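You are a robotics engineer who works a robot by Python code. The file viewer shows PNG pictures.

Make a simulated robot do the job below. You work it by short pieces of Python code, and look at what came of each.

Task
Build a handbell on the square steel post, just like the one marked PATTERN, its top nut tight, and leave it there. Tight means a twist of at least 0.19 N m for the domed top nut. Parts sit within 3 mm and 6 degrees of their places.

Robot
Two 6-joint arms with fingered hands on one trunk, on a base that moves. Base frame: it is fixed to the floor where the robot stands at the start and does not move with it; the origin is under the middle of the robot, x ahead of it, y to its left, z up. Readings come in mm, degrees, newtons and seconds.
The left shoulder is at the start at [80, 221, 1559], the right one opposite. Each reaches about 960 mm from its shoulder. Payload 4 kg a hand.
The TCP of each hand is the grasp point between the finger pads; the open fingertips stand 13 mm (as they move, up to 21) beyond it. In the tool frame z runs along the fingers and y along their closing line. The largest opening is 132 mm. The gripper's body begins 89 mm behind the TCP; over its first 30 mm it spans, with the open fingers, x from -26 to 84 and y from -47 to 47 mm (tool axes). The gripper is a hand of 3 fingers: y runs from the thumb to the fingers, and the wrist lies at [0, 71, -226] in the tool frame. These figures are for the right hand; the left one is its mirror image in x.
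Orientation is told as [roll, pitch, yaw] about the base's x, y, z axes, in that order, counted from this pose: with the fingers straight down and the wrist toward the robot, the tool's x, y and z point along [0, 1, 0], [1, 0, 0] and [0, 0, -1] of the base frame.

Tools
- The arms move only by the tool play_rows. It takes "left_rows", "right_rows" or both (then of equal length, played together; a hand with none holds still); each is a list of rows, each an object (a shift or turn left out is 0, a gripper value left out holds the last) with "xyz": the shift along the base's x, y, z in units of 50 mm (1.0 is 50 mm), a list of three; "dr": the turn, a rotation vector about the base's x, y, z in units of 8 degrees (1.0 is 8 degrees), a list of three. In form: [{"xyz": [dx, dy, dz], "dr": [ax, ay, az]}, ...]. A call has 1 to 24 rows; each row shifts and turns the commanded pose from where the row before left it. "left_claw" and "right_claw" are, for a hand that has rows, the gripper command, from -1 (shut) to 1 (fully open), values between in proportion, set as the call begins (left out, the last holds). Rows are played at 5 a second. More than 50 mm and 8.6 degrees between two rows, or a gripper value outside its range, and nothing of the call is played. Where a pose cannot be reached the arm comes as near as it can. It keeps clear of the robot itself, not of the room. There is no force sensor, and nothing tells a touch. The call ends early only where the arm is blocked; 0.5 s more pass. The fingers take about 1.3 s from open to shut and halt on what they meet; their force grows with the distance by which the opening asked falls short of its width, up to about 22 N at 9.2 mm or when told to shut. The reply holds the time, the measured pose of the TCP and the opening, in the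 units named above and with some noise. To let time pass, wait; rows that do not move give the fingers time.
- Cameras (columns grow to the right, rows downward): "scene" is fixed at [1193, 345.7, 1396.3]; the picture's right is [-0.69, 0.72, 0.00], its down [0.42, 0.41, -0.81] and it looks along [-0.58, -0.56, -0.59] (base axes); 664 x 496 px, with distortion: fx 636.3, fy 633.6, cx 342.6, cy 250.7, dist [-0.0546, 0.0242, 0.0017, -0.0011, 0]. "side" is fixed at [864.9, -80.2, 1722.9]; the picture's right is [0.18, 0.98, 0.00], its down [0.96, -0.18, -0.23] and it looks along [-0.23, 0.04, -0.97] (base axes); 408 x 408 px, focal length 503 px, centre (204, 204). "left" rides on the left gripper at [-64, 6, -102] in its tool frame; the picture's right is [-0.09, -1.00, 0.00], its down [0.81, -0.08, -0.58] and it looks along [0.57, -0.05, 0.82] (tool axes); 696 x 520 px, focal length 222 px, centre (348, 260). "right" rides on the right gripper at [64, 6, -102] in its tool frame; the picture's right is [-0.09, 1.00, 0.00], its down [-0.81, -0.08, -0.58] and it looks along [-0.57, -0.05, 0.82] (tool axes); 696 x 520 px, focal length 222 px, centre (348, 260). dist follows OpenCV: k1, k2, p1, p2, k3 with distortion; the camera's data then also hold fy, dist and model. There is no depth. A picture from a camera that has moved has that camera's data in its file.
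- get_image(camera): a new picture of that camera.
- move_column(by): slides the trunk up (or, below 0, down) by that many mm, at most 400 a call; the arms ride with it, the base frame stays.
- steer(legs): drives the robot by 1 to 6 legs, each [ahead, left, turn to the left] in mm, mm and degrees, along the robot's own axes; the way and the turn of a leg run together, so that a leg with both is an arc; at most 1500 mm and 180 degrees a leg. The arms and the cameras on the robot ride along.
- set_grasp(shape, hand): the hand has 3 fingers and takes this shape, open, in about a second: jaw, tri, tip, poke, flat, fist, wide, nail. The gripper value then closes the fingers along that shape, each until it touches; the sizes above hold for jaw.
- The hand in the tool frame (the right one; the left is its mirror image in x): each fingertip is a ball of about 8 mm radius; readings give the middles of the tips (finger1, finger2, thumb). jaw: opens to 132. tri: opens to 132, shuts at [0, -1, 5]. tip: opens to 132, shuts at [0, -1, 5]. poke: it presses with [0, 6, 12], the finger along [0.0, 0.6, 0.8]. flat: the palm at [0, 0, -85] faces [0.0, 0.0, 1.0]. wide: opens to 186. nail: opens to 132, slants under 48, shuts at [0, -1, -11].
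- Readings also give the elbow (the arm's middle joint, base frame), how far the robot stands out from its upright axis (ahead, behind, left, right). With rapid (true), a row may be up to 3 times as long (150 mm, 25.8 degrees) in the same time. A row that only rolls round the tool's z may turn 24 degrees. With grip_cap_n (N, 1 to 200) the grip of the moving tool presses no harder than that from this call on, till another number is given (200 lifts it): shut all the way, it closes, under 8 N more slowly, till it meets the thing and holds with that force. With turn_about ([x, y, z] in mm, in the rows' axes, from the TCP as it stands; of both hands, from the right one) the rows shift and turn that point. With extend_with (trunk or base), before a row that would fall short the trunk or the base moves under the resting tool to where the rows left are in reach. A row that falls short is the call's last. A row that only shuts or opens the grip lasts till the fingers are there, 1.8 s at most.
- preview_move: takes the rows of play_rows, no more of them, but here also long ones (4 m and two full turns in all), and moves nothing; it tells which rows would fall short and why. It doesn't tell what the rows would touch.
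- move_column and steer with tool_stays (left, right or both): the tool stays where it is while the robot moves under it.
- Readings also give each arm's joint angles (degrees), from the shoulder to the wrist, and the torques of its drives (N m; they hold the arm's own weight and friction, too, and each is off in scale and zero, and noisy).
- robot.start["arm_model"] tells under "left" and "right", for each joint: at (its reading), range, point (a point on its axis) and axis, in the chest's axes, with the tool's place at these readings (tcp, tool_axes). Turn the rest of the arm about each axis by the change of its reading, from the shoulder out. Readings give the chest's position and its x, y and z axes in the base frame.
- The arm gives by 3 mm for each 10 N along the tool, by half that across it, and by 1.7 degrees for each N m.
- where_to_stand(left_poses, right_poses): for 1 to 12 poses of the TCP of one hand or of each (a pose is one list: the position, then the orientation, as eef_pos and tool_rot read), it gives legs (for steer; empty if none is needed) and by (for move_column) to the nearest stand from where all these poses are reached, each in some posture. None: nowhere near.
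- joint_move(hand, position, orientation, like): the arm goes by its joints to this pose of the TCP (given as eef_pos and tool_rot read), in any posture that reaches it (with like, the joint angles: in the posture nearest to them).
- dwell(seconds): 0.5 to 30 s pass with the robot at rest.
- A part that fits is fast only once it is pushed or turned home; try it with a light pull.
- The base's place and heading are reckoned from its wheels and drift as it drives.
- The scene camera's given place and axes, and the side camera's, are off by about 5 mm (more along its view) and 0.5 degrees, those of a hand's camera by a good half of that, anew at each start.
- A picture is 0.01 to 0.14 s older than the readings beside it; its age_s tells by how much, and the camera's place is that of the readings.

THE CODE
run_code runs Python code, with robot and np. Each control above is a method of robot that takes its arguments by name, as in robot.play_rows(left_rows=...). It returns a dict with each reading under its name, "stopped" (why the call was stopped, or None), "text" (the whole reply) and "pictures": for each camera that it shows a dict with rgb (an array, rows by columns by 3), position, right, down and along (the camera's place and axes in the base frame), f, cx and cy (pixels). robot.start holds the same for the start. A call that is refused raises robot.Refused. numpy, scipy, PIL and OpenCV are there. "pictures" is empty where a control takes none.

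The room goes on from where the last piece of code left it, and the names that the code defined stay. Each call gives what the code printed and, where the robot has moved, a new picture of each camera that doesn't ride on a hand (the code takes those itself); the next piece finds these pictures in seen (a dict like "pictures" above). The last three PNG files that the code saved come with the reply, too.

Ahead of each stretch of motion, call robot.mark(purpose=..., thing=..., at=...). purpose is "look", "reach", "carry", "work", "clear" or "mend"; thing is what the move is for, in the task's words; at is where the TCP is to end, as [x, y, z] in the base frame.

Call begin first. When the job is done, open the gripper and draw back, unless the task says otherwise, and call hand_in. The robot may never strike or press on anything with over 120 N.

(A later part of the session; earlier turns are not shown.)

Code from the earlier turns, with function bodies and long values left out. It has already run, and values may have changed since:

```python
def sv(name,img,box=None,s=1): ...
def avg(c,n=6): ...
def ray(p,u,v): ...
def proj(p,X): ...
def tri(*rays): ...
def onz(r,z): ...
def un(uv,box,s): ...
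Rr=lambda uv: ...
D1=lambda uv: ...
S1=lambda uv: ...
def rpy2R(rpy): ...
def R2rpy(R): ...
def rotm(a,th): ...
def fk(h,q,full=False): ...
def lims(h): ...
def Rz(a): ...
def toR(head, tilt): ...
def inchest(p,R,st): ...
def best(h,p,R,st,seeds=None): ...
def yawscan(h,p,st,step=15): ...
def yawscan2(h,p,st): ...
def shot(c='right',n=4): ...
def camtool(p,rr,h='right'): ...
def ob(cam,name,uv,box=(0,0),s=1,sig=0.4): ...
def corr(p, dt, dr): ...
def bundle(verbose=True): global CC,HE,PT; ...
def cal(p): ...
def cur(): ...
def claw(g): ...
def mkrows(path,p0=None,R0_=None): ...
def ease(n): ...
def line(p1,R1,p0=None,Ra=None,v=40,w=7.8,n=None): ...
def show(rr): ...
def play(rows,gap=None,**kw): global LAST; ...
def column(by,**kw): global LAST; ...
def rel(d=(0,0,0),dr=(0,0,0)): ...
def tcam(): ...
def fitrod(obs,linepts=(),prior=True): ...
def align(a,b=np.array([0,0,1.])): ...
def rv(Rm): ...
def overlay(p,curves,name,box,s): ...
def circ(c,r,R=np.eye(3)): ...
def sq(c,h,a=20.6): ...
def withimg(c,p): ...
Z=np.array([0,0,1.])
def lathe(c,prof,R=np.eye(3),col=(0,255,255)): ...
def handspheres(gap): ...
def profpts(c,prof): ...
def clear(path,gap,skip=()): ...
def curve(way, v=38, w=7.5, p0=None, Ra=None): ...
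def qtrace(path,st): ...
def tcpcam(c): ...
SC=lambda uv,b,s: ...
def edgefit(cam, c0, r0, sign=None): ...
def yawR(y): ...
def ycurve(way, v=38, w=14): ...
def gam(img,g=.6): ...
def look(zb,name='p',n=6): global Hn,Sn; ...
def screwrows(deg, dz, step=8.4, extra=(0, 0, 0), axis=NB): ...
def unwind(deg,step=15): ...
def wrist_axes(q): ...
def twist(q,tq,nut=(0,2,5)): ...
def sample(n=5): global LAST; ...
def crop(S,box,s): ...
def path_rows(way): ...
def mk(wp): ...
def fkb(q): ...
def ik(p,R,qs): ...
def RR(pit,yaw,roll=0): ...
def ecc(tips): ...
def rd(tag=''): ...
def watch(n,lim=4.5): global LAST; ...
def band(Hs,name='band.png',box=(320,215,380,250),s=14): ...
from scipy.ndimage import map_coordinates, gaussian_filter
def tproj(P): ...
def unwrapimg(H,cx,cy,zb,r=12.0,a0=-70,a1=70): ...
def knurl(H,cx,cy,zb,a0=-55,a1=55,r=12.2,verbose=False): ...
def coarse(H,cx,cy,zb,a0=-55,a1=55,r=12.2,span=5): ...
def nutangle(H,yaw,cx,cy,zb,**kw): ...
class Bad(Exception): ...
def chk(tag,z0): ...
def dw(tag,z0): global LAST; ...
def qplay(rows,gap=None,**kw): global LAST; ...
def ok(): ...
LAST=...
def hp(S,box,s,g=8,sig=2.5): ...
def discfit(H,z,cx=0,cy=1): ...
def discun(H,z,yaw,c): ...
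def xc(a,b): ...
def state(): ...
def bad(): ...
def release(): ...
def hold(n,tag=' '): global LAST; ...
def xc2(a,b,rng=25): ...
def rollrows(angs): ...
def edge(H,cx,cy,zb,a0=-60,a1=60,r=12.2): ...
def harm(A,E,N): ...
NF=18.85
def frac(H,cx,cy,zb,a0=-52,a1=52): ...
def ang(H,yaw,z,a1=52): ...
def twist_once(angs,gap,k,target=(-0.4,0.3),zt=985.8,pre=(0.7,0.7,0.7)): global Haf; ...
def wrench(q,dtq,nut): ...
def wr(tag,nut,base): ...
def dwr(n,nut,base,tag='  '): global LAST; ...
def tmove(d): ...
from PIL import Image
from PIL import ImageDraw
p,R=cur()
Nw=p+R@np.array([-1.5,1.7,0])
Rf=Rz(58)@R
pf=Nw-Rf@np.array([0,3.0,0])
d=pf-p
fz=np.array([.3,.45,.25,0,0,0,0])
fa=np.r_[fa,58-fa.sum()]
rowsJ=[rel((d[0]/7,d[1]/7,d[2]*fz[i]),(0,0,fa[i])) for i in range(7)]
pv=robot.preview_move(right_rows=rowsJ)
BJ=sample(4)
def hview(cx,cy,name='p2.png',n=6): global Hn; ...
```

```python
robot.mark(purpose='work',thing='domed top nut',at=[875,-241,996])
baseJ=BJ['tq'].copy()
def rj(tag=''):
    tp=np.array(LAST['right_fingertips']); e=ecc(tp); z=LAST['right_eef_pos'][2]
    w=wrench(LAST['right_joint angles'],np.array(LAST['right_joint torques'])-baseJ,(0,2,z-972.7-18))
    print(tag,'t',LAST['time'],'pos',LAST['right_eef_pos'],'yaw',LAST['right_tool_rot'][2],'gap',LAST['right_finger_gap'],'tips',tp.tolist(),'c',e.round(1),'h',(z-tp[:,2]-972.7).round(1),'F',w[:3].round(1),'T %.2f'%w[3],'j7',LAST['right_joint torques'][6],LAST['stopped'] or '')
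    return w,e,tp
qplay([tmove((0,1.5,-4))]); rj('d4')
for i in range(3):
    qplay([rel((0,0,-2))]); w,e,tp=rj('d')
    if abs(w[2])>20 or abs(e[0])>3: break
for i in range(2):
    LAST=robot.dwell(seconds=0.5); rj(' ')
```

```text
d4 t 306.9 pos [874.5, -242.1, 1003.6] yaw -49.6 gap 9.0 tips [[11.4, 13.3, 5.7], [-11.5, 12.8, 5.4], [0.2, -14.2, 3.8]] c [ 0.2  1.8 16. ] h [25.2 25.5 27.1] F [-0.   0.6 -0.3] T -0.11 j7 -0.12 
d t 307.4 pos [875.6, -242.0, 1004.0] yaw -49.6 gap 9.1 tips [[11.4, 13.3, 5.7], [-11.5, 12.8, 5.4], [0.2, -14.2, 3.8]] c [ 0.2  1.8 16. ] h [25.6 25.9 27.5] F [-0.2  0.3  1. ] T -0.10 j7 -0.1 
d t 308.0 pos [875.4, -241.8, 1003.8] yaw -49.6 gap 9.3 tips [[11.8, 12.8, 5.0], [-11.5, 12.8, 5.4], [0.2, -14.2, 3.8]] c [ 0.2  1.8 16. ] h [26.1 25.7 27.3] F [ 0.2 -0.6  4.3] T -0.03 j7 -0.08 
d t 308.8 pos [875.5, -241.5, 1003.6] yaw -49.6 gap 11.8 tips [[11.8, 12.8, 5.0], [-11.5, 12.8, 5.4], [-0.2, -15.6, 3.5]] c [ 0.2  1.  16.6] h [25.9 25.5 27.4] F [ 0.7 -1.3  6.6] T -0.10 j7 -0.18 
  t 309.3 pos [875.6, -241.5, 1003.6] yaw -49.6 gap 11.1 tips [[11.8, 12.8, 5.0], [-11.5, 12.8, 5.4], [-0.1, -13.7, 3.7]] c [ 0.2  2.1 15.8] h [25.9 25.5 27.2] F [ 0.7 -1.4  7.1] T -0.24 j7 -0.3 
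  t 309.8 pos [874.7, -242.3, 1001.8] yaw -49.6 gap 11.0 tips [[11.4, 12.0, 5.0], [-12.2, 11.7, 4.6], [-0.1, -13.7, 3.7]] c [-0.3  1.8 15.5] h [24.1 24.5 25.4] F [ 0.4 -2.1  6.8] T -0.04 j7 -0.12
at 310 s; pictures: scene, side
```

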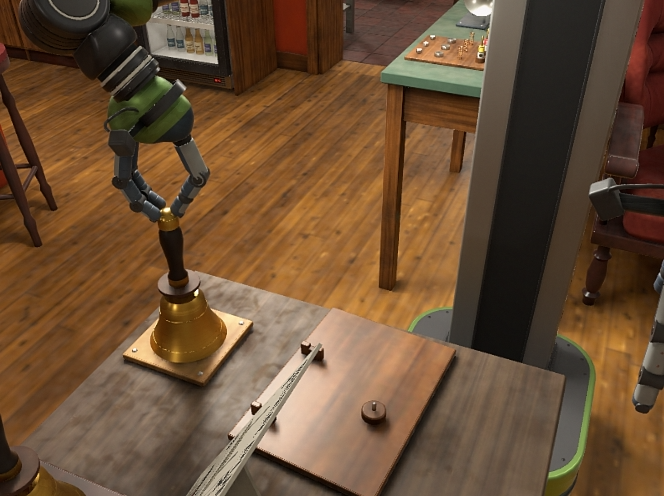

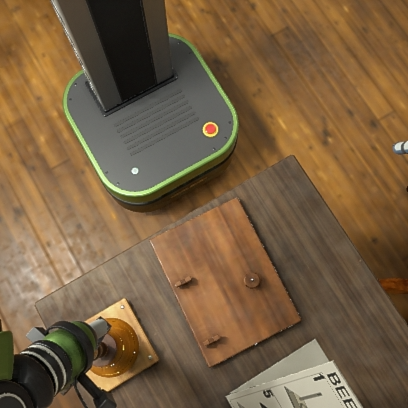

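```python
for i in range(4):
    qplay([rel((0,0,-2.5))]); w,e,tp=rj('d')
    if abs(w[2])>22 or abs(e[0])>3 or abs(e[1]-2)>4: break
for i in range(3):
    LAST=robot.dwell(seconds=0.5); rj(' ')
look(972.7,n=4)
```

```text
d t 310.6 pos [875.0, -242.2, 1001.4] yaw -49.6 gap 12.7 tips [[11.4, 12.0, 5.0], [-12.2, 11.7, 4.6], [0.1, -14.8, 3.7]] c [-0.3  1.1 15.9] h [23.7 24.1 25. ] F [ 1.  -2.5 11.1] T 0.07 j7 -0.1 
d t 311.3 pos [875.3, -241.3, 1001.5] yaw -49.6 gap 12.0 tips [[11.6, 11.3, 3.8], [-11.9, 12.1, 3.6], [0.3, -13.6, 3.2]] c [-0.5  1.8 15.4] h [25.  25.2 25.6] F [ 0.  -2.6 18.3] T -0.03 j7 -0.07 
d t 311.8 pos [875.8, -241.6, 1001.2] yaw -49.6 gap 12.5 tips [[11.6, 11.3, 3.8], [-11.9, 12.1, 3.6], [0.3, -13.6, 3.2]] c [-0.5  1.8 15.4] h [24.7 24.9 25.3] F [ 0.  -2.7 21.3] T -0.14 j7 -0.14 
d t 312.4 pos [876.1, -242.0, 1001.1] yaw -49.6 gap 13.1 tips [[11.6, 11.3, 3.8], [-11.9, 12.1, 3.6], [-0.5, -14.5, 2.7]] c [-0.5  1.2 15.7] h [24.6 24.8 25.7] F [ 0.1 -2.2 26.6] T -0.21 j7 -0.2 
  t 312.9 pos [876.1, -242.0, 1001.0] yaw -49.5 gap 13.2 tips [[11.6, 11.3, 3.8], [-11.9, 12.1, 3.6], [-0.5, -14.5, 2.7]] c [-0.5  1.2 15.7] h [24.5 24.7 25.6] F [ 0.6 -2.1 29. ] T -0.24 j7 -0.28 
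  t 313.4 pos [876.1, -242.0, 1001.0] yaw -49.5 gap 13.2 tips [[11.6, 11.3, 3.8], [-11.9, 12.1, 3.6], [-0.5, -14.5, 2.7]] c [-0.5  1.2 15.7] h [24.5 24.7 25.6] F [ 0.6 -2.9 28.1] T -0.33 j7 -0.36 
  t 313.9 pos [876.1, -242.0, 1001.0] yaw -49.5 gap 13.2 tips [[11.6, 11.3, 3.8], [-11.9, 12.1, 3.6], [-0.5, -14.5, 2.7]] c [-0.5  1.2 15.7] h [24.5 24.7 25.6] F [ 0.6 -2.7 27.8] T -0.27 j7 -0.33
at 314 s; pictures: scene, side, p1.png, p2.png
```

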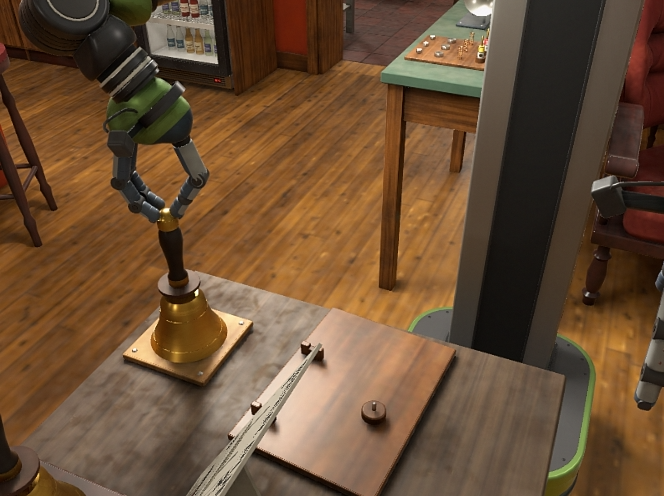

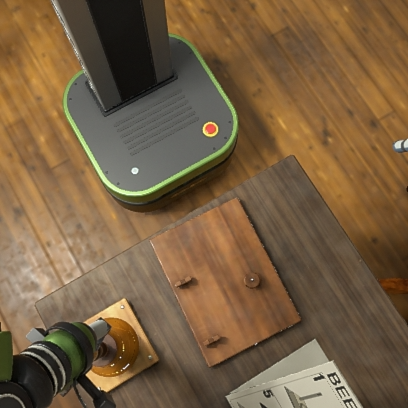

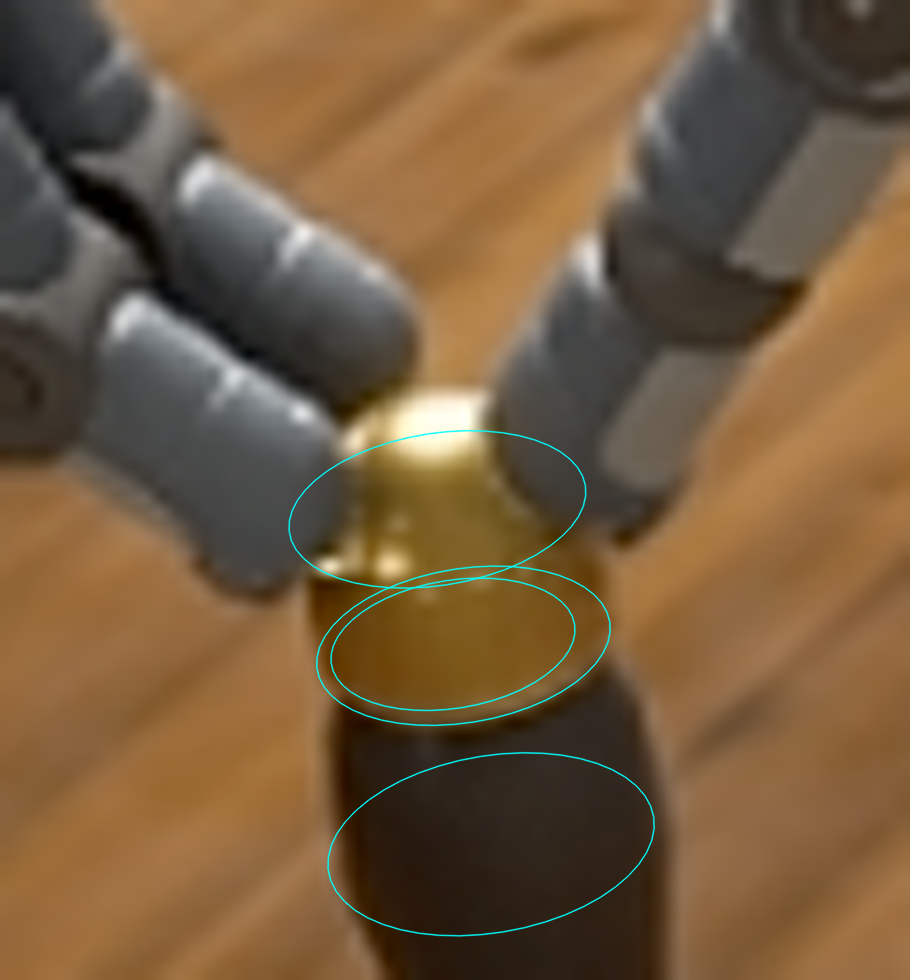

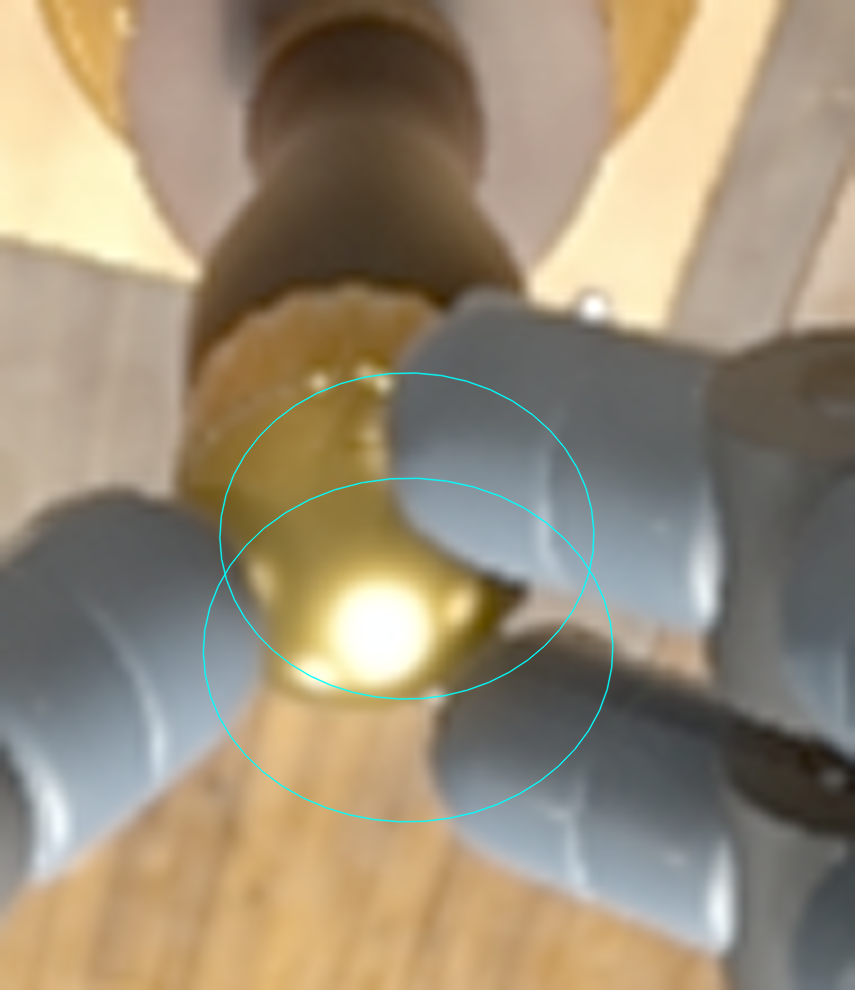

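```python
AJ=np.array([-0.3,1.2,10.])
KJ=[]
def kn(n=4):
    global Hn
    Hn=shot(n=n); z=LAST['right_eef_pos'][2]-972.7
    ph,amp,cx,cy=frac(Hn,0.,0.5,z,-52,12)
    y=LAST['right_tool_rot'][2]
    KJ.append((y,ph,Hn))
    return 'knurl in hand %.1f  in room %.1f amp %.2f c (%.1f,%.1f)'%(ph,(ph*NF/20-y)%18,amp,cx,cy)
print(kn())
for i in range(6):
    qplay(screwrows(-4,0,step=4.1,axis=AJ)); w,e,tp=rj('cw'); print('     ',kn())
    if abs(e[0])>3 or abs(e[1]-2)>4 or w[3]>0.5 or w[2]<12: break
```

```text
knurl in hand -12.9  in room 1.4 amp 0.17 c (-0.9,-1.0)
cw t 314.6 pos [876.0, -242.0, 1000.9] yaw -53.3 gap 13.3 tips [[11.6, 11.3, 3.8], [-11.9, 12.1, 3.6], [-0.5, -14.5, 2.7]] c [-0.5  1.2 15.7] h [24.4 24.6 25.5] F [ 0.4 -2.8 26.6] T -0.07 j7 -0.15 
      knurl in hand -14.3  in room 3.8 amp 0.17 c (-1.0,-0.8)
cw t 315.2 pos [875.8, -242.1, 1000.9] yaw -57.3 gap 13.5 tips [[11.6, 11.3, 3.8], [-11.9, 12.1, 3.6], [-0.5, -14.5, 2.7]] c [-0.5  1.2 15.7] h [24.4 24.6 25.5] F [ 0.6 -2.8 28.3] T -0.11 j7 -0.18 
      knurl in hand -13.6  in room 8.5 amp 0.17 c (-1.0,-0.8)
cw t 316.0 pos [875.9, -241.6, 1001.0] yaw -61.5 gap 13.5 tips [[11.6, 11.3, 3.8], [-11.9, 12.1, 3.6], [-0.5, -14.5, 2.7]] c [-0.5  1.2 15.7] h [24.5 24.7 25.6] F [ 0.5 -2.9 25.7] T 0.06 j7 -0.05 
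      knurl in hand -14.4  in room 11.9 amp 0.19 c (-1.0,-0.7)
cw t 316.7 pos [876.2, -241.6, 1001.0] yaw -65.3 gap 13.5 tips [[11.6, 11.3, 3.8], [-11.9, 12.1, 3.6], [-0.5, -14.5, 2.7]] c [-0.5  1.2 15.7] h [24.5 24.7 25.6] F [ 0.9 -2.4 25.2] T -0.02 j7 -0.15 
      knurl in hand -14.2  in room 16.0 amp 0.16 c (-1.1,-0.7)
cw t 317.4 pos [876.4, -241.8, 1001.0] yaw -69.3 gap 13.4 tips [[11.6, 11.3, 3.8], [-11.9, 12.1, 3.6], [-0.5, -14.5, 2.7]] c [-0.5  1.2 15.7] h [24.5 24.7 25.6] F [ 1.  -2.  27.1] T -0.04 j7 -0.17 
      knurl in hand -13.8  in room 2.3 amp 0.12 c (-1.1,-0.8)
cw t 318.0 pos [876.3, -241.8, 1000.9] yaw -73.2 gap 13.5 tips [[11.6, 11.3, 3.8], [-11.9, 12.1, 3.6], [-0.5, -14.5, 2.7]] c [-0.5  1.2 15.7] h [24.4 24.6 25.5] F [ 1.5 -3.1 28.3] T -0.08 j7 -0.26 
      knurl in hand -13.9  in room 6.1 amp 0.16 c (-1.1,-0.8)
at 318 s; pictures: scene, side
```

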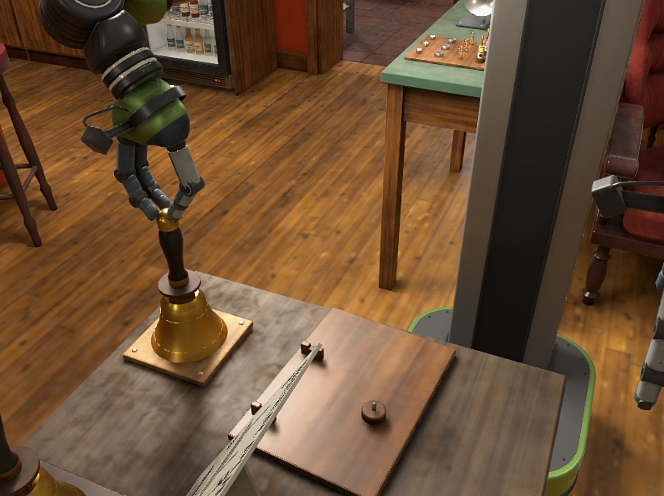

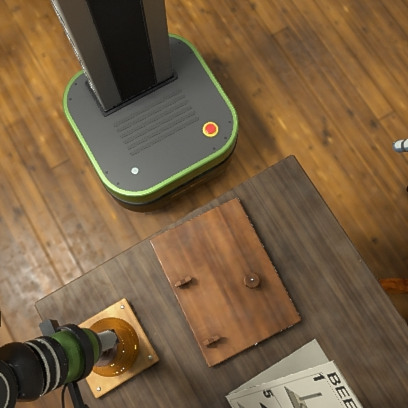

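```python
for i in range(8):
    qplay(screwrows(-6,0,step=6.1,axis=AJ)); w,e,tp=rj('cw'); print('     ',kn())
    slip=abs(((KJ[-1][1]+14)+9)%18-9)
    if abs(e[0])>3 or abs(e[1]-2)>4 or w[3]>0.45 or w[2]<12 or slip>4: break
```

```text
cw t 318.7 pos [877.1, -240.0, 1002.2] yaw -79.3 gap 13.6 tips [[11.6, 11.3, 3.8], [-11.9, 12.1, 3.6], [-0.5, -14.5, 2.7]] c [-0.5  1.2 15.7] h [25.7 25.9 26.8] F [ 2.  -2.9 28.4] T 0.10 j7 -0.17 
      knurl in hand -14.1  in room 12.0 amp 0.14 c (-1.8,-0.8)
cw t 319.4 pos [876.8, -239.7, 1002.3] yaw -85.5 gap 13.5 tips [[11.6, 11.3, 3.8], [-11.9, 12.1, 3.6], [-0.5, -14.5, 2.7]] c [-0.5  1.2 15.7] h [25.8 26.  26.9] F [ 1.5 -4.2 28.6] T 0.04 j7 -0.17 
      knurl in hand -14.7  in room 17.6 amp 0.13 c (-1.8,-0.6)
cw t 320.1 pos [876.7, -240.3, 1002.2] yaw -91.1 gap 13.5 tips [[11.6, 11.3, 3.8], [-11.9, 12.1, 3.6], [-0.5, -14.5, 2.7]] c [-0.5  1.2 15.7] h [25.7 25.9 26.8] F [ 1.8 -4.4 29.2] T 0.18 j7 -0.09 
      knurl in hand -17.2  in room 2.9 amp 0.12 c (-1.9,-0.6)
cw t 320.7 pos [877.0, -240.3, 1002.2] yaw -96.8 gap 13.6 tips [[11.6, 11.3, 3.8], [-11.9, 12.1, 3.6], [-0.5, -14.5, 2.7]] c [-0.5  1.2 15.7] h [25.7 25.9 26.8] F [ 1.4 -3.7 31.6] T 0.13 j7 -0.09 
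      knurl in hand -16.9  in room 8.9 amp 0.15 c (-2.1,-0.7)
cw t 321.3 pos [877.6, -240.1, 1002.2] yaw -103.3 gap 13.6 tips [[11.5, 9.3, 4.0], [-12.3, 13.2, 2.9], [-0.5, -14.5, 2.7]] c [-2.   1.2 15.8] h [25.5 26.6 26.8] F [ 2.1 -5.3 32.4] T 0.14 j7 -0.16 
      knurl in hand -19.9  in room 12.5 amp 0.16 c (-2.6,-0.6)
at 321 s; pictures: scene, side
```

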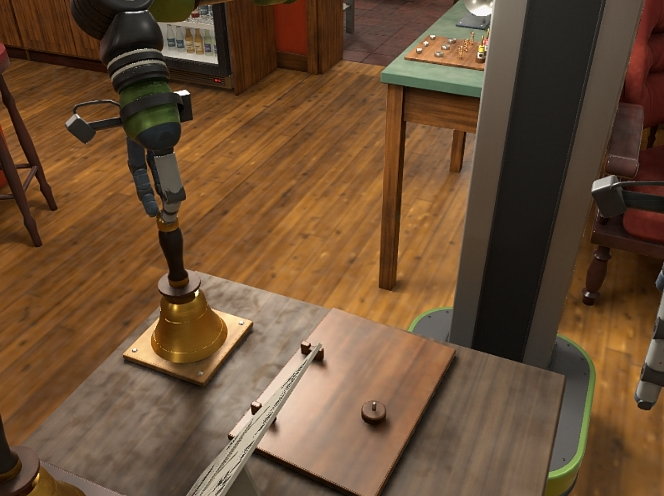

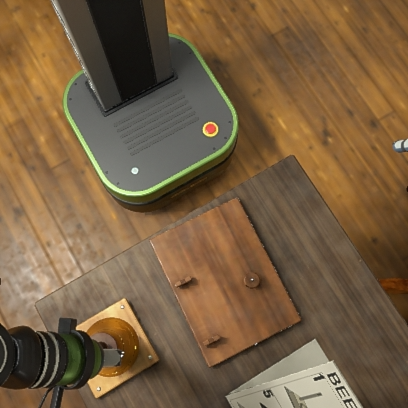

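```python
SJ=sample(5); rj('now'); print(kn())
look(972.7,n=4)
W_=Image.new('RGB',(4*450,500))
for i,j in enumerate([0,4,8,len(KJ)-1]):
    im=np.asarray(gam(KJ[j][2]['rgb'],.7)).astype(np.uint8)
    W_.paste(Image.fromarray(im[150:270,295:403]).resize((450,500),Image.LANCZOS),(i*450,0))
W_.save('cmp.png')
```

```text
pose [ 877.6 -242.1 1000.8    1.5   -0.3 -103.4] tips [[11.5, 9.3, 4.0], [-12.3, 13.2, 2.9], [-0.5, -14.5, 2.7]]
 tq [ 1.86  4.41 -0.98 -1.   -0.58  0.01 -0.1 ] sd [0.33 0.41 0.28 0.61 0.05 0.07 0.02] twist -0.049 +- 0.020 F [0.6 2.2 0.7]
now t 323.8 pos [877.6, -242.1, 1000.8] yaw -103.4 gap 13.8 tips [[11.5, 9.3, 4.0], [-12.3, 13.2, 2.9], [-0.5, -14.5, 2.7]] c [-2.   1.2 15.8] h [24.1 25.2 25.4] F [ 1.7 -4.5 30.8] T 0.21 j7 -0.06 
knurl in hand -20.1  in room 12.5 amp 0.14 c (-2.1,-0.5)
at 324 s; pictures: scene, side, p1.png, p2.png, cmp.png
```

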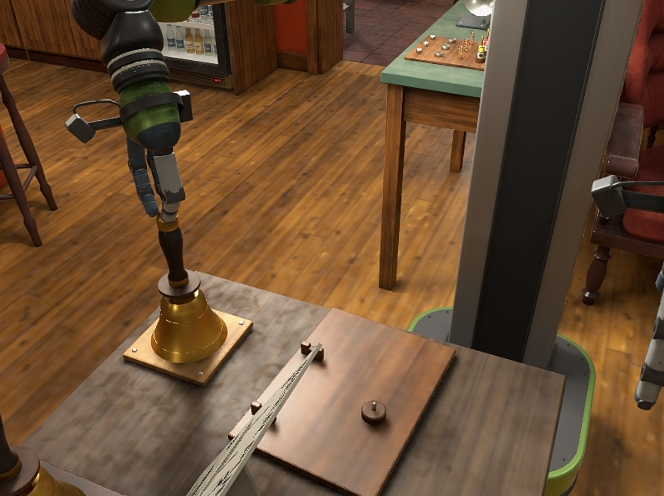

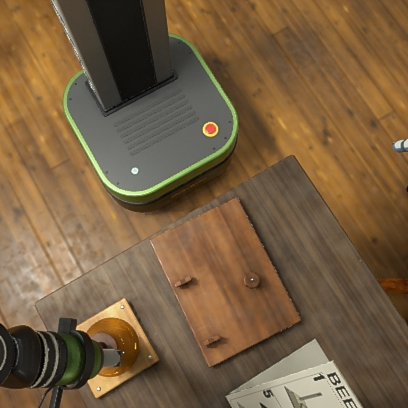

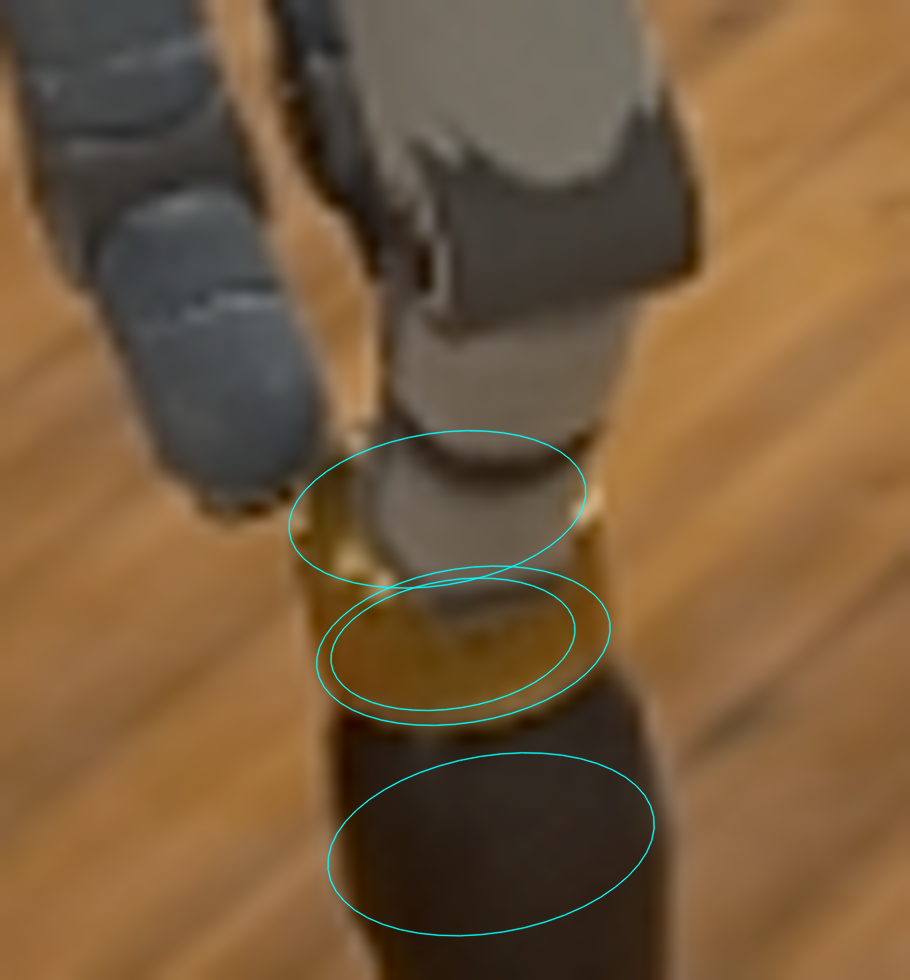

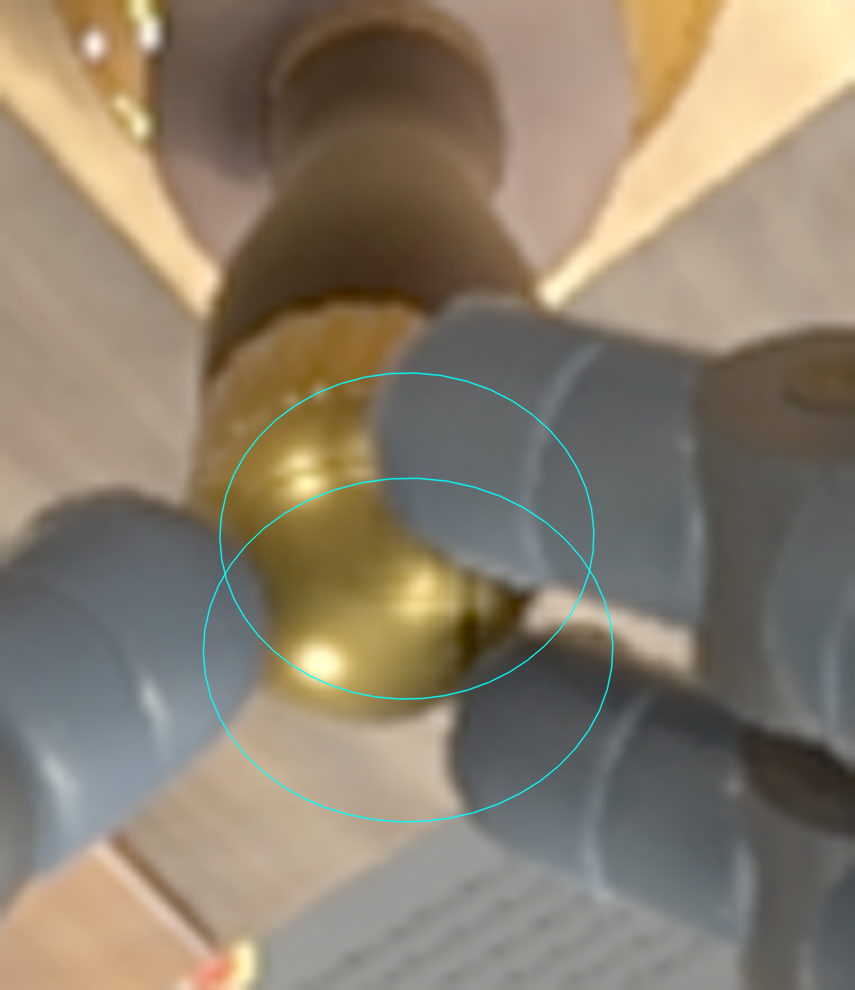

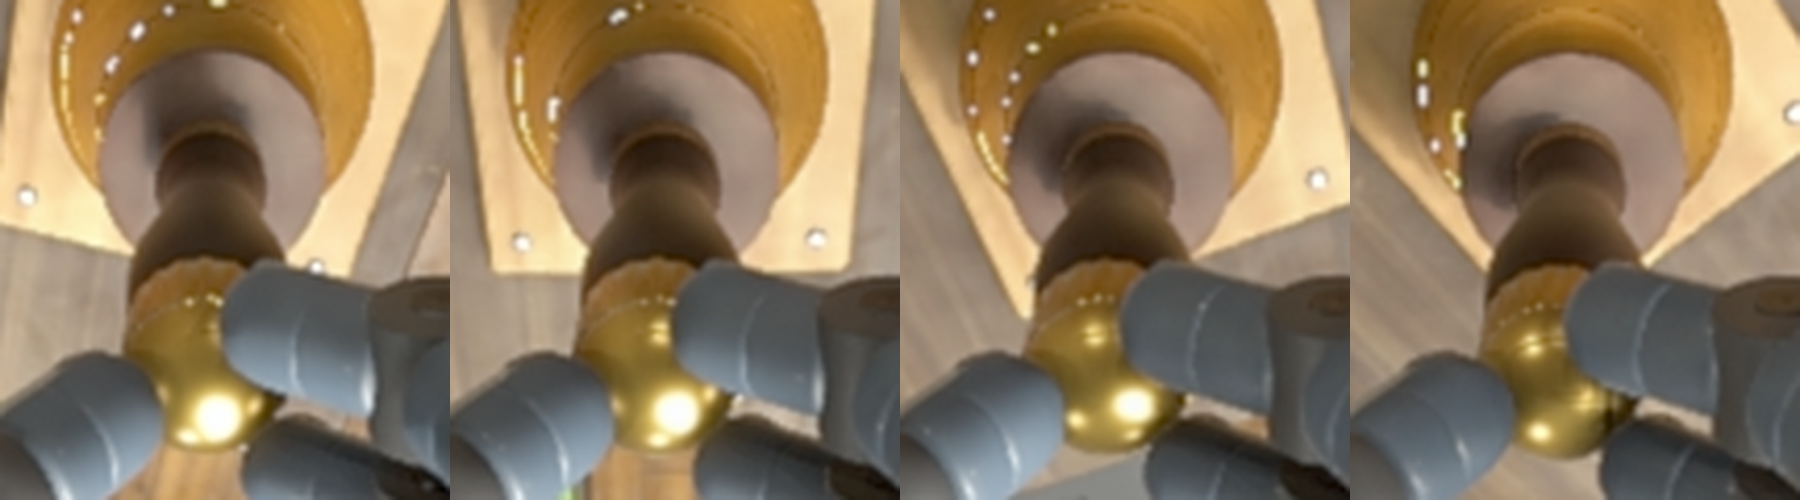

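```python
def rj(tag=''):
    tp=np.array(LAST['right_fingertips']); e=ecc(tp); z=LAST['right_eef_pos'][2]
    nut=(0,1,z-972.7-18)
    w=wrench(LAST['right_joint angles'],np.array(LAST['right_joint torques'])-baseJ,nut)
    tw,_=twist(LAST['right_joint angles'],LAST['right_joint torques'],nut); w[3]=tw
    print(tag,'t',LAST['time'],'pos',LAST['right_eef_pos'],'yaw',LAST['right_tool_rot'][2],'gap',LAST['right_finger_gap'],'tips',tp.tolist(),'c',e.round(1),'h',(z-tp[:,2]-972.7).round(1),'F',w[:3].round(1),'tw %.2f'%tw,'j567',LAST['right_joint torques'][4:],LAST['stopped'] or '')
    return w,e,tp
def offc(e): return abs(e[0])>4.5 or abs(e[1]-1.5)>5
def liftoff():
    play([rel((0,0,12)),rel((0,0,12))],gap=14)
qplay([rel((0,0,-1.5))],gap=6.8,grip_cap_n=22); w,e,tp=rj('sq')
ok=True
for i in range(3):
    if offc(e): ok=False; liftoff(); break
    LAST=robot.dwell(seconds=0.5); w,e,tp=rj(' ')
if ok: print(kn())
```

```text
sq t 324.3 pos [877.9, -242.1, 1000.7] yaw -103.4 gap 13.8 tips [[11.5, 9.3, 4.0], [-12.3, 13.2, 2.9], [-0.5, -14.5, 2.7]] c [-2.   1.2 15.8] h [24.  25.1 25.3] F [ 2.4 -5.5 34.4] tw -0.09 j567 [-0.76, 0.1, -0.19] 
  t 324.8 pos [878.1, -241.9, 1000.7] yaw -103.4 gap 13.8 tips [[11.5, 9.3, 4.0], [-12.3, 13.2, 2.9], [-0.5, -14.5, 2.7]] c [-2.   1.2 15.8] h [24.  25.1 25.3] F [ 2.2 -5.6 34.4] tw -0.13 j567 [-0.74, 0.04, -0.21] 
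  t 325.3 pos [878.1, -241.9, 1000.7] yaw -103.4 gap 13.8 tips [[11.5, 9.3, 4.0], [-12.3, 13.2, 2.9], [-0.5, -14.5, 2.7]] c [-2.   1.2 15.8] h [24.  25.1 25.3] F [ 2.  -5.2 33.2] tw -0.05 j567 [-0.72, 0.05, -0.13] 
  t 325.8 pos [878.6, -241.5, 1000.5] yaw -103.4 gap 13.8 tips [[11.5, 9.3, 4.0], [-12.3, 13.2, 2.9], [-0.5, -14.5, 2.7]] c [-2.   1.2 15.8] h [23.8 24.9 25.1] F [ 2.2 -5.4 33.1] tw -0.05 j567 [-0.69, 0.1, -0.15] 
knurl in hand -20.1  in room 12.4 amp 0.15 c (-2.0,-0.4)
at 326 s; pictures: scene, side
```

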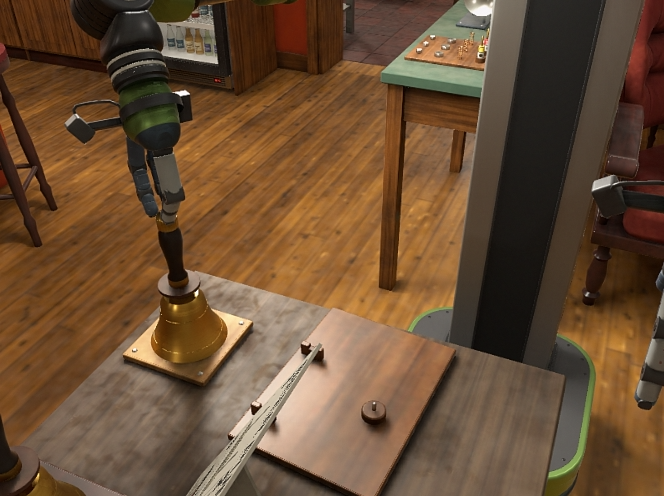

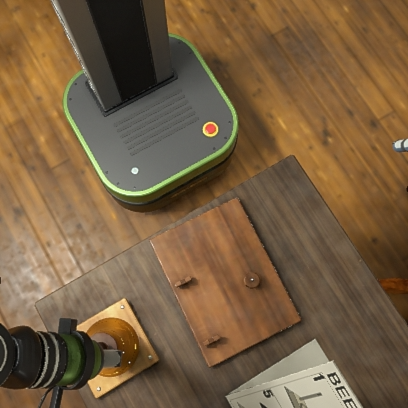

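```python
AJ=np.array([-1.3,0.8,10.])
ph0=KJ[-1][1]
for i in range(5):
    qplay(screwrows(-5,0,step=5.1,axis=AJ)); w,e,tp=rj('cw')
    if offc(e): liftoff(); break
    print('     ',kn())
    slip=abs(((KJ[-1][1]-ph0)+9)%18-9)
    if w[3]>0.3 or w[2]<12 or slip>6: break
```

```text
cw t 326.5 pos [879.0, -242.2, 999.9] yaw -108.5 gap 13.8 tips [[11.8, 8.8, 4.4], [-11.5, 13.8, 2.9], [-0.5, -14.5, 2.7]] c [-2.   1.2 15.8] h [22.8 24.3 24.5] F [ 0.4 -6.5 34.7] tw 0.17 j567 [-0.47, -0.2, 0.21] 
      knurl in hand -24.9  in room 13.0 amp 0.18 c (-2.6,-0.5)
cw t 327.2 pos [879.3, -242.1, 999.9] yaw -113.4 gap 13.8 tips [[11.8, 8.8, 4.4], [-11.5, 13.8, 2.9], [-0.5, -14.5, 2.7]] c [-2.   1.2 15.8] h [22.8 24.3 24.5] F [ 0.9 -6.9 35.4] tw 0.08 j567 [-0.38, -0.18, 0.1] 
      knurl in hand -27.1  in room 15.9 amp 0.16 c (-2.8,-0.5)
at 327 s; pictures: scene, side
```

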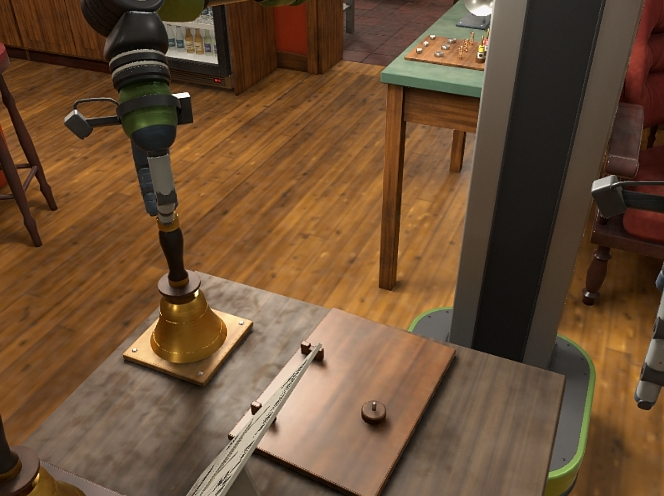

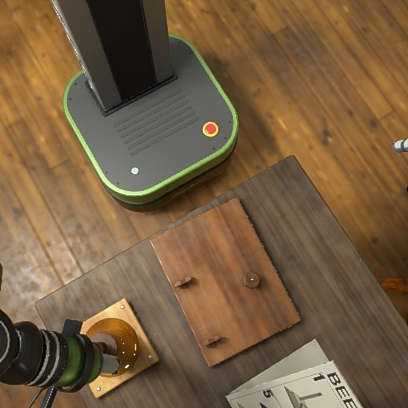

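```python
def avgtw(n=4):
    global LAST
    o=[]
    for i in range(n):
        LAST=robot.dwell(seconds=0.5); z=LAST['right_eef_pos'][2]
        o.append([twist(LAST['right_joint angles'],LAST['right_joint torques'],(0,1,z-972.7-18))[0]]+LAST['right_joint torques'][4:])
    o=np.array(o); print('   avg tw,j5,j6,j7',o.mean(0).round(3),'sd',o.std(0).round(2)); return o.mean(0)
avgtw(3); print(kn())
for i in range(3):
    qplay(screwrows(-4,0,step=5.1,axis=AJ)); w,e,tp=rj('cw')
    if offc(e): liftoff(); break
    print('     ',kn())
    if w[3]>0.33 or w[2]<12 or abs(e[0])>3.5: break
```

```text
avg tw,j5,j6,j7 [ 0.058 -0.33  -0.203  0.093] sd [0.08 0.02 0.03 0.08]
knurl in hand -27.3  in room 15.8 amp 0.14 c (-2.8,-0.5)
cw t 329.4 pos [878.4, -241.6, 1000.5] yaw -117.4 gap 13.8 tips [[11.8, 8.8, 4.4], [-11.5, 13.8, 2.9], [-0.5, -14.5, 2.7]] c [-2.   1.2 15.8] h [23.4 24.9 25.1] F [ 0.7 -6.8 34.9] tw -0.00 j567 [-0.41, -0.31, 0.05] 
      knurl in hand -27.2  in room 1.7 amp 0.14 c (-3.2,-0.6)
cw t 330.0 pos [878.6, -241.4, 1000.6] yaw -121.3 gap 13.7 tips [[11.7, 8.0, 3.3], [-11.5, 13.8, 2.9], [0.4, -15.4, 4.5]] c [-2.5  0.4 16.1] h [24.6 25.  23.4] F [ 0.9 -7.  33.3] tw 0.18 j567 [-0.31, -0.15, 0.17] 
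      knurl in hand -29.5  in room 3.5 amp 0.14 c (-3.5,-0.4)
cw t 330.7 pos [878.1, -241.9, 1000.5] yaw -125.1 gap 13.7 tips [[11.7, 8.0, 3.3], [-11.5, 13.8, 2.9], [0.4, -15.4, 4.5]] c [-2.5  0.4 16.1] h [24.5 24.9 23.3] F [ 0.5 -5.8 31.3] tw 0.21 j567 [-0.3, -0.32, 0.25] 
      knurl in hand -11.0  in room 6.7 amp 0.16 c (-3.5,-0.6)
at 331 s; pictures: scene, side
```

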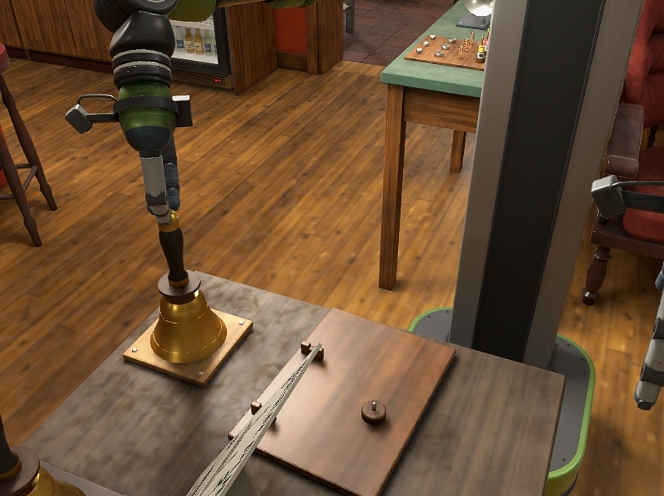

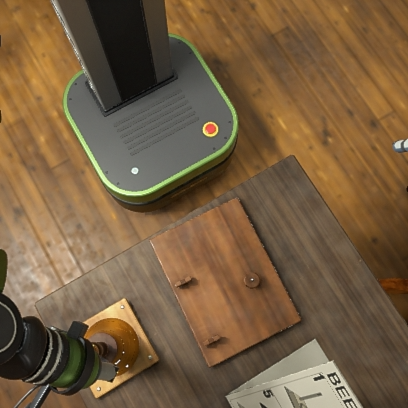

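```python
avgtw(4)
SA=avg('scene',12); HA=shot(n=12)
W_=Image.new('RGB',(3*600,3*520))
idx=[0,4,8,11,13,14,15,len(KJ)-2,len(KJ)-1]
for i,j in enumerate(idx):
    im=KJ[j][2]['rgb'][140:218,300:390].astype(np.float32)
    g=im.mean(2); hp_=g-gaussian_filter(g,2.0)
    t_=Image.fromarray(np.clip(128+hp_*18,0,255).astype(np.uint8)).resize((600,520),Image.BICUBIC).convert('RGB')
    ImageDraw.Draw(t_).text((5,5),str(KJ[j][0]),fill=(255,0,0))
    W_.paste(t_,((i%3)*600,(i//3)*520))
W_.save('cmp.png')
```

```text
avg tw,j5,j6,j7 [ 0.093 -0.168 -0.325  0.168] sd [0.06 0.07 0.04 0.05]
at 333 s; pictures: scene, side, cmp.png
```

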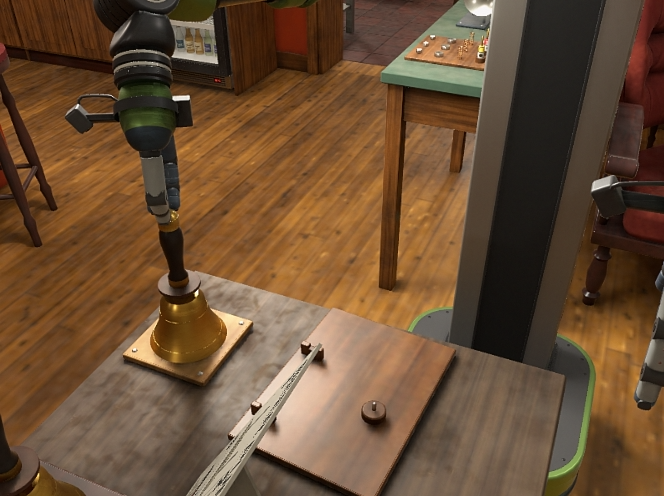

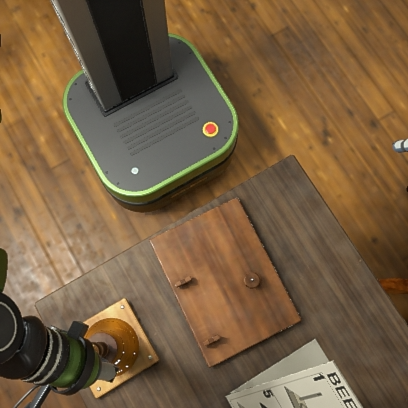

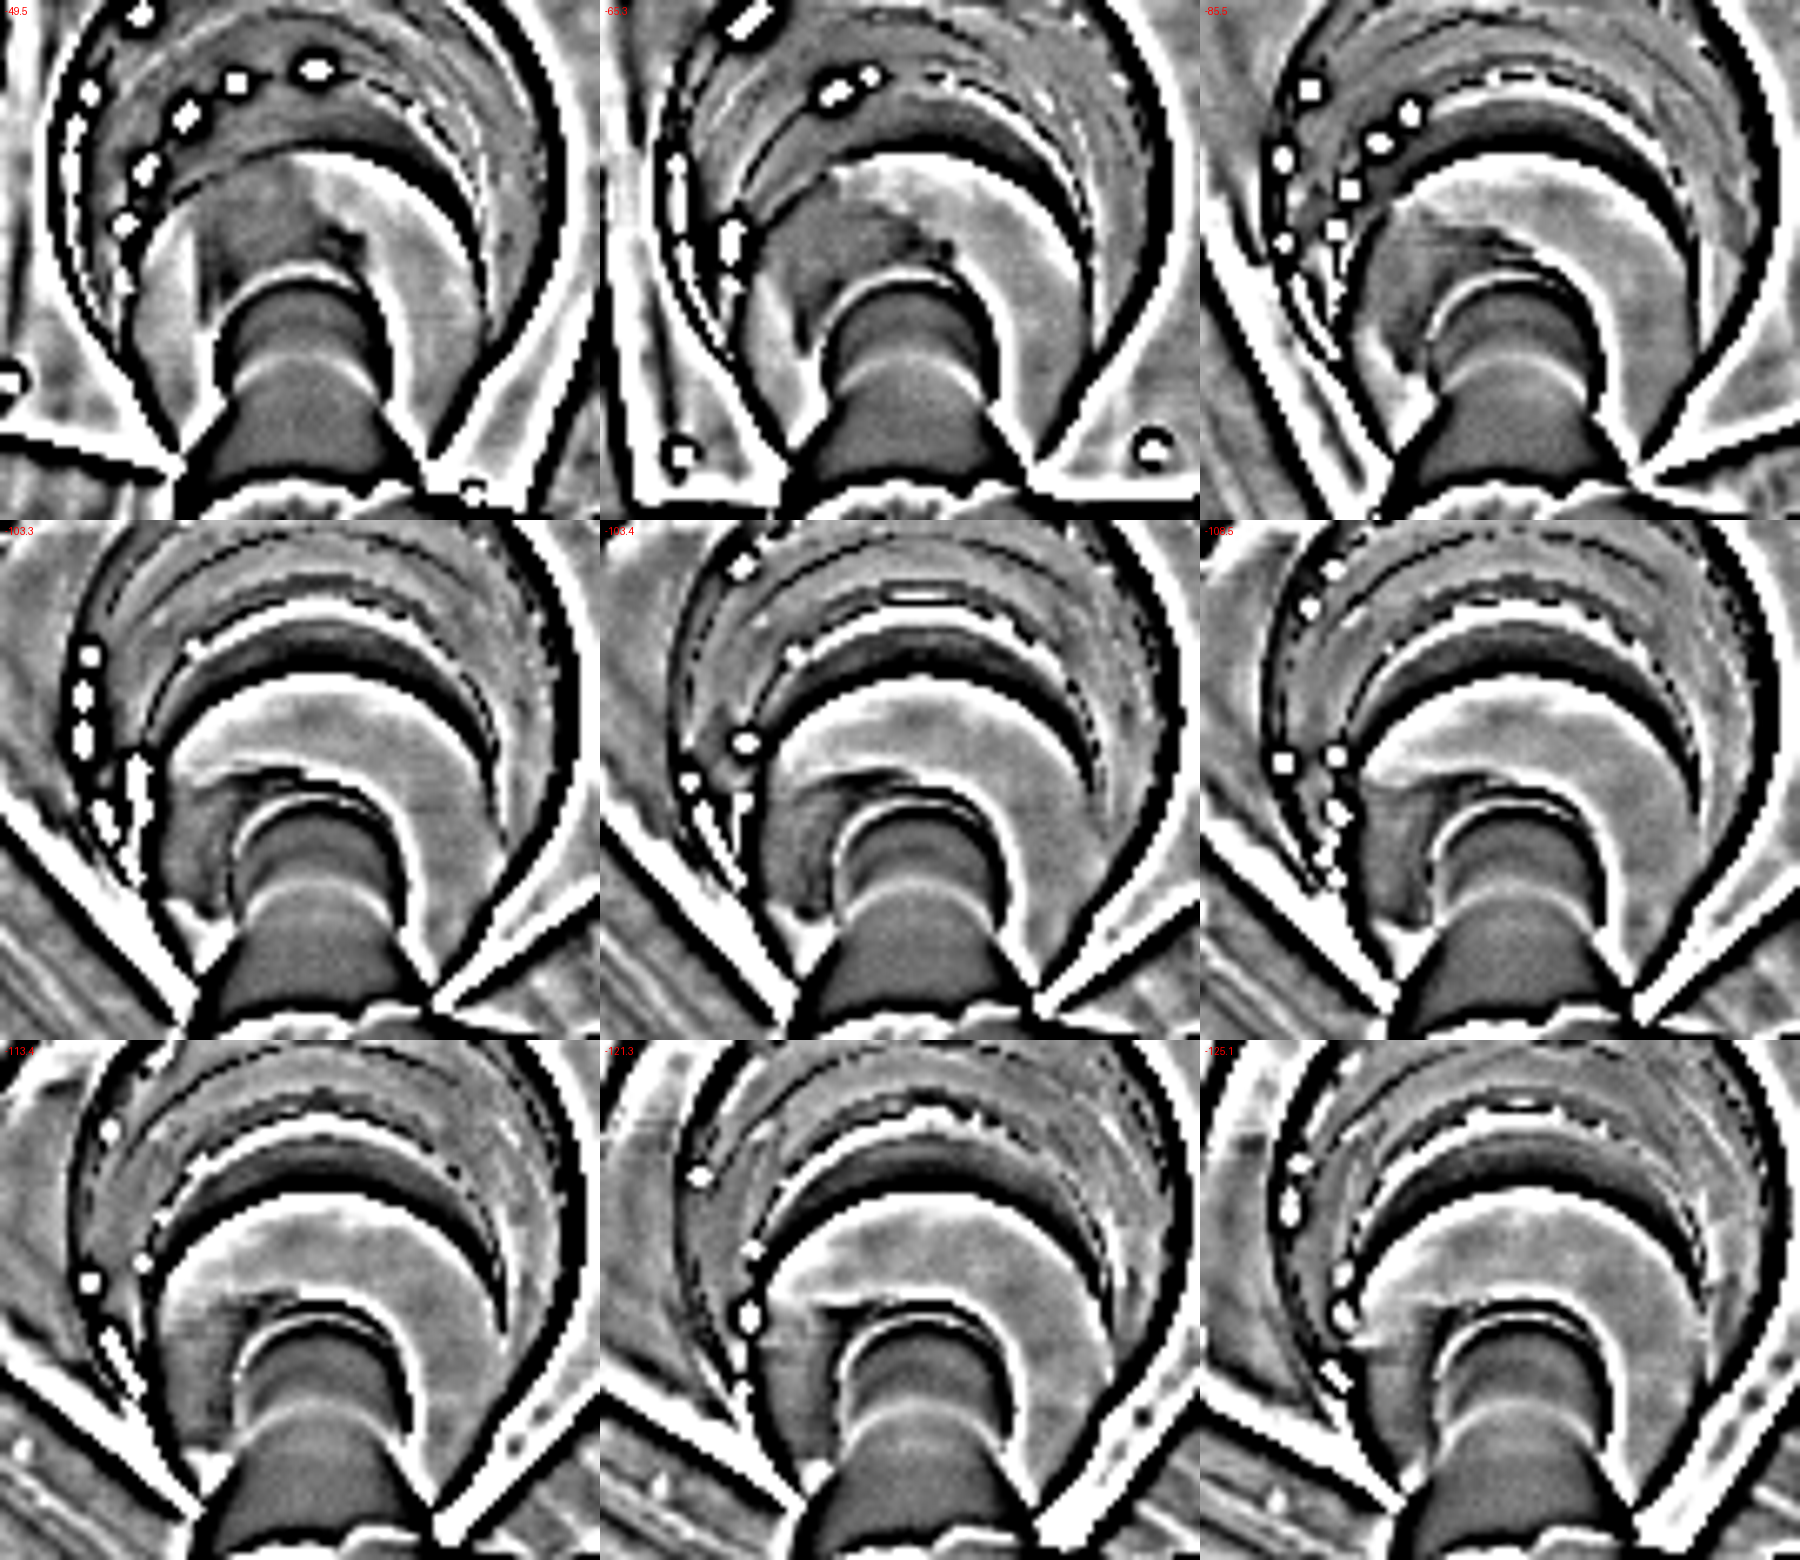

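```python
UN=[]
for (y_,ph_,H_) in KJ:
    c_=discfit(H_,117,cx=0,cy=0); u_,m_=discun(H_,117,y_,c_); UN.append((y_,u_,m_,c_))
print([ (u[0],u[3].round(1).tolist()) for u in UN])
def lit(y_):
    Aw=np.arange(360); at=((Aw+y_+180)%360-180)
    return (np.abs(at)<105)
im=np.vstack([np.vstack([u[1],np.full((2,360),0.05)]) for u in UN])
Image.fromarray(np.clip(128+im*3500,0,255).astype(np.uint8)).resize((360*4,im.shape[0]*3),Image.BICUBIC).save('cmp.png')
```

```text
code120:23: RuntimeWarning: divide by zero encountered in log
  im=np.log(H['rgb'].astype(float).mean(2)); v=map_coordinates(im,[uv[:,1],uv[:,0]],order=3).reshape(aa.shape)
[(-49.5, [-3.3, -0.9, 26.1]), (-53.3, [-3.6, -0.9, 25.9]), (-57.3, [-3.2, -0.1, 26.1]), (-61.5, [-3.1, 0.4, 25.6]), (-65.3, [-3.3, 0.3, 25.6]), (-69.3, [-3.2, 0.5, 25.4]), (-73.2, [-2.9, 0.2, 25.5]), (-79.3, [-3.0, 0.9, 24.8]), (-85.5, [-2.7, 1.4, 25.0]), (-91.1, [-1.9, 1.1, 24.6]), (-96.8, [-2.7, 1.4, 25.1]), (-103.3, [-2.4, 1.9, 24.7]), (-103.4, [-2.6, 1.8, 24.7]), (-103.4, [-3.5, 1.8, 25.2]), (-108.5, [-3.4, 1.5, 25.3]), (-113.4, [-3.3, 2.1, 25.7]), (-113.5, [-3.3, 2.1, 25.8]), (-117.4, [-3.4, 2.2, 25.7]), (-121.3, [-3.3, 2.7, 25.8]), (-125.1, [-2.5, 2.3, 25.5])]
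code158:9: RuntimeWarning: invalid value encountered in cast
  Image.fromarray(np.clip(128+im*3500,0,255).astype(np.uint8)).resize((360*4,im.shape[0]*3),Image.BICUBIC).save('cmp.png')
at 333 s; pictures: cmp.png
```

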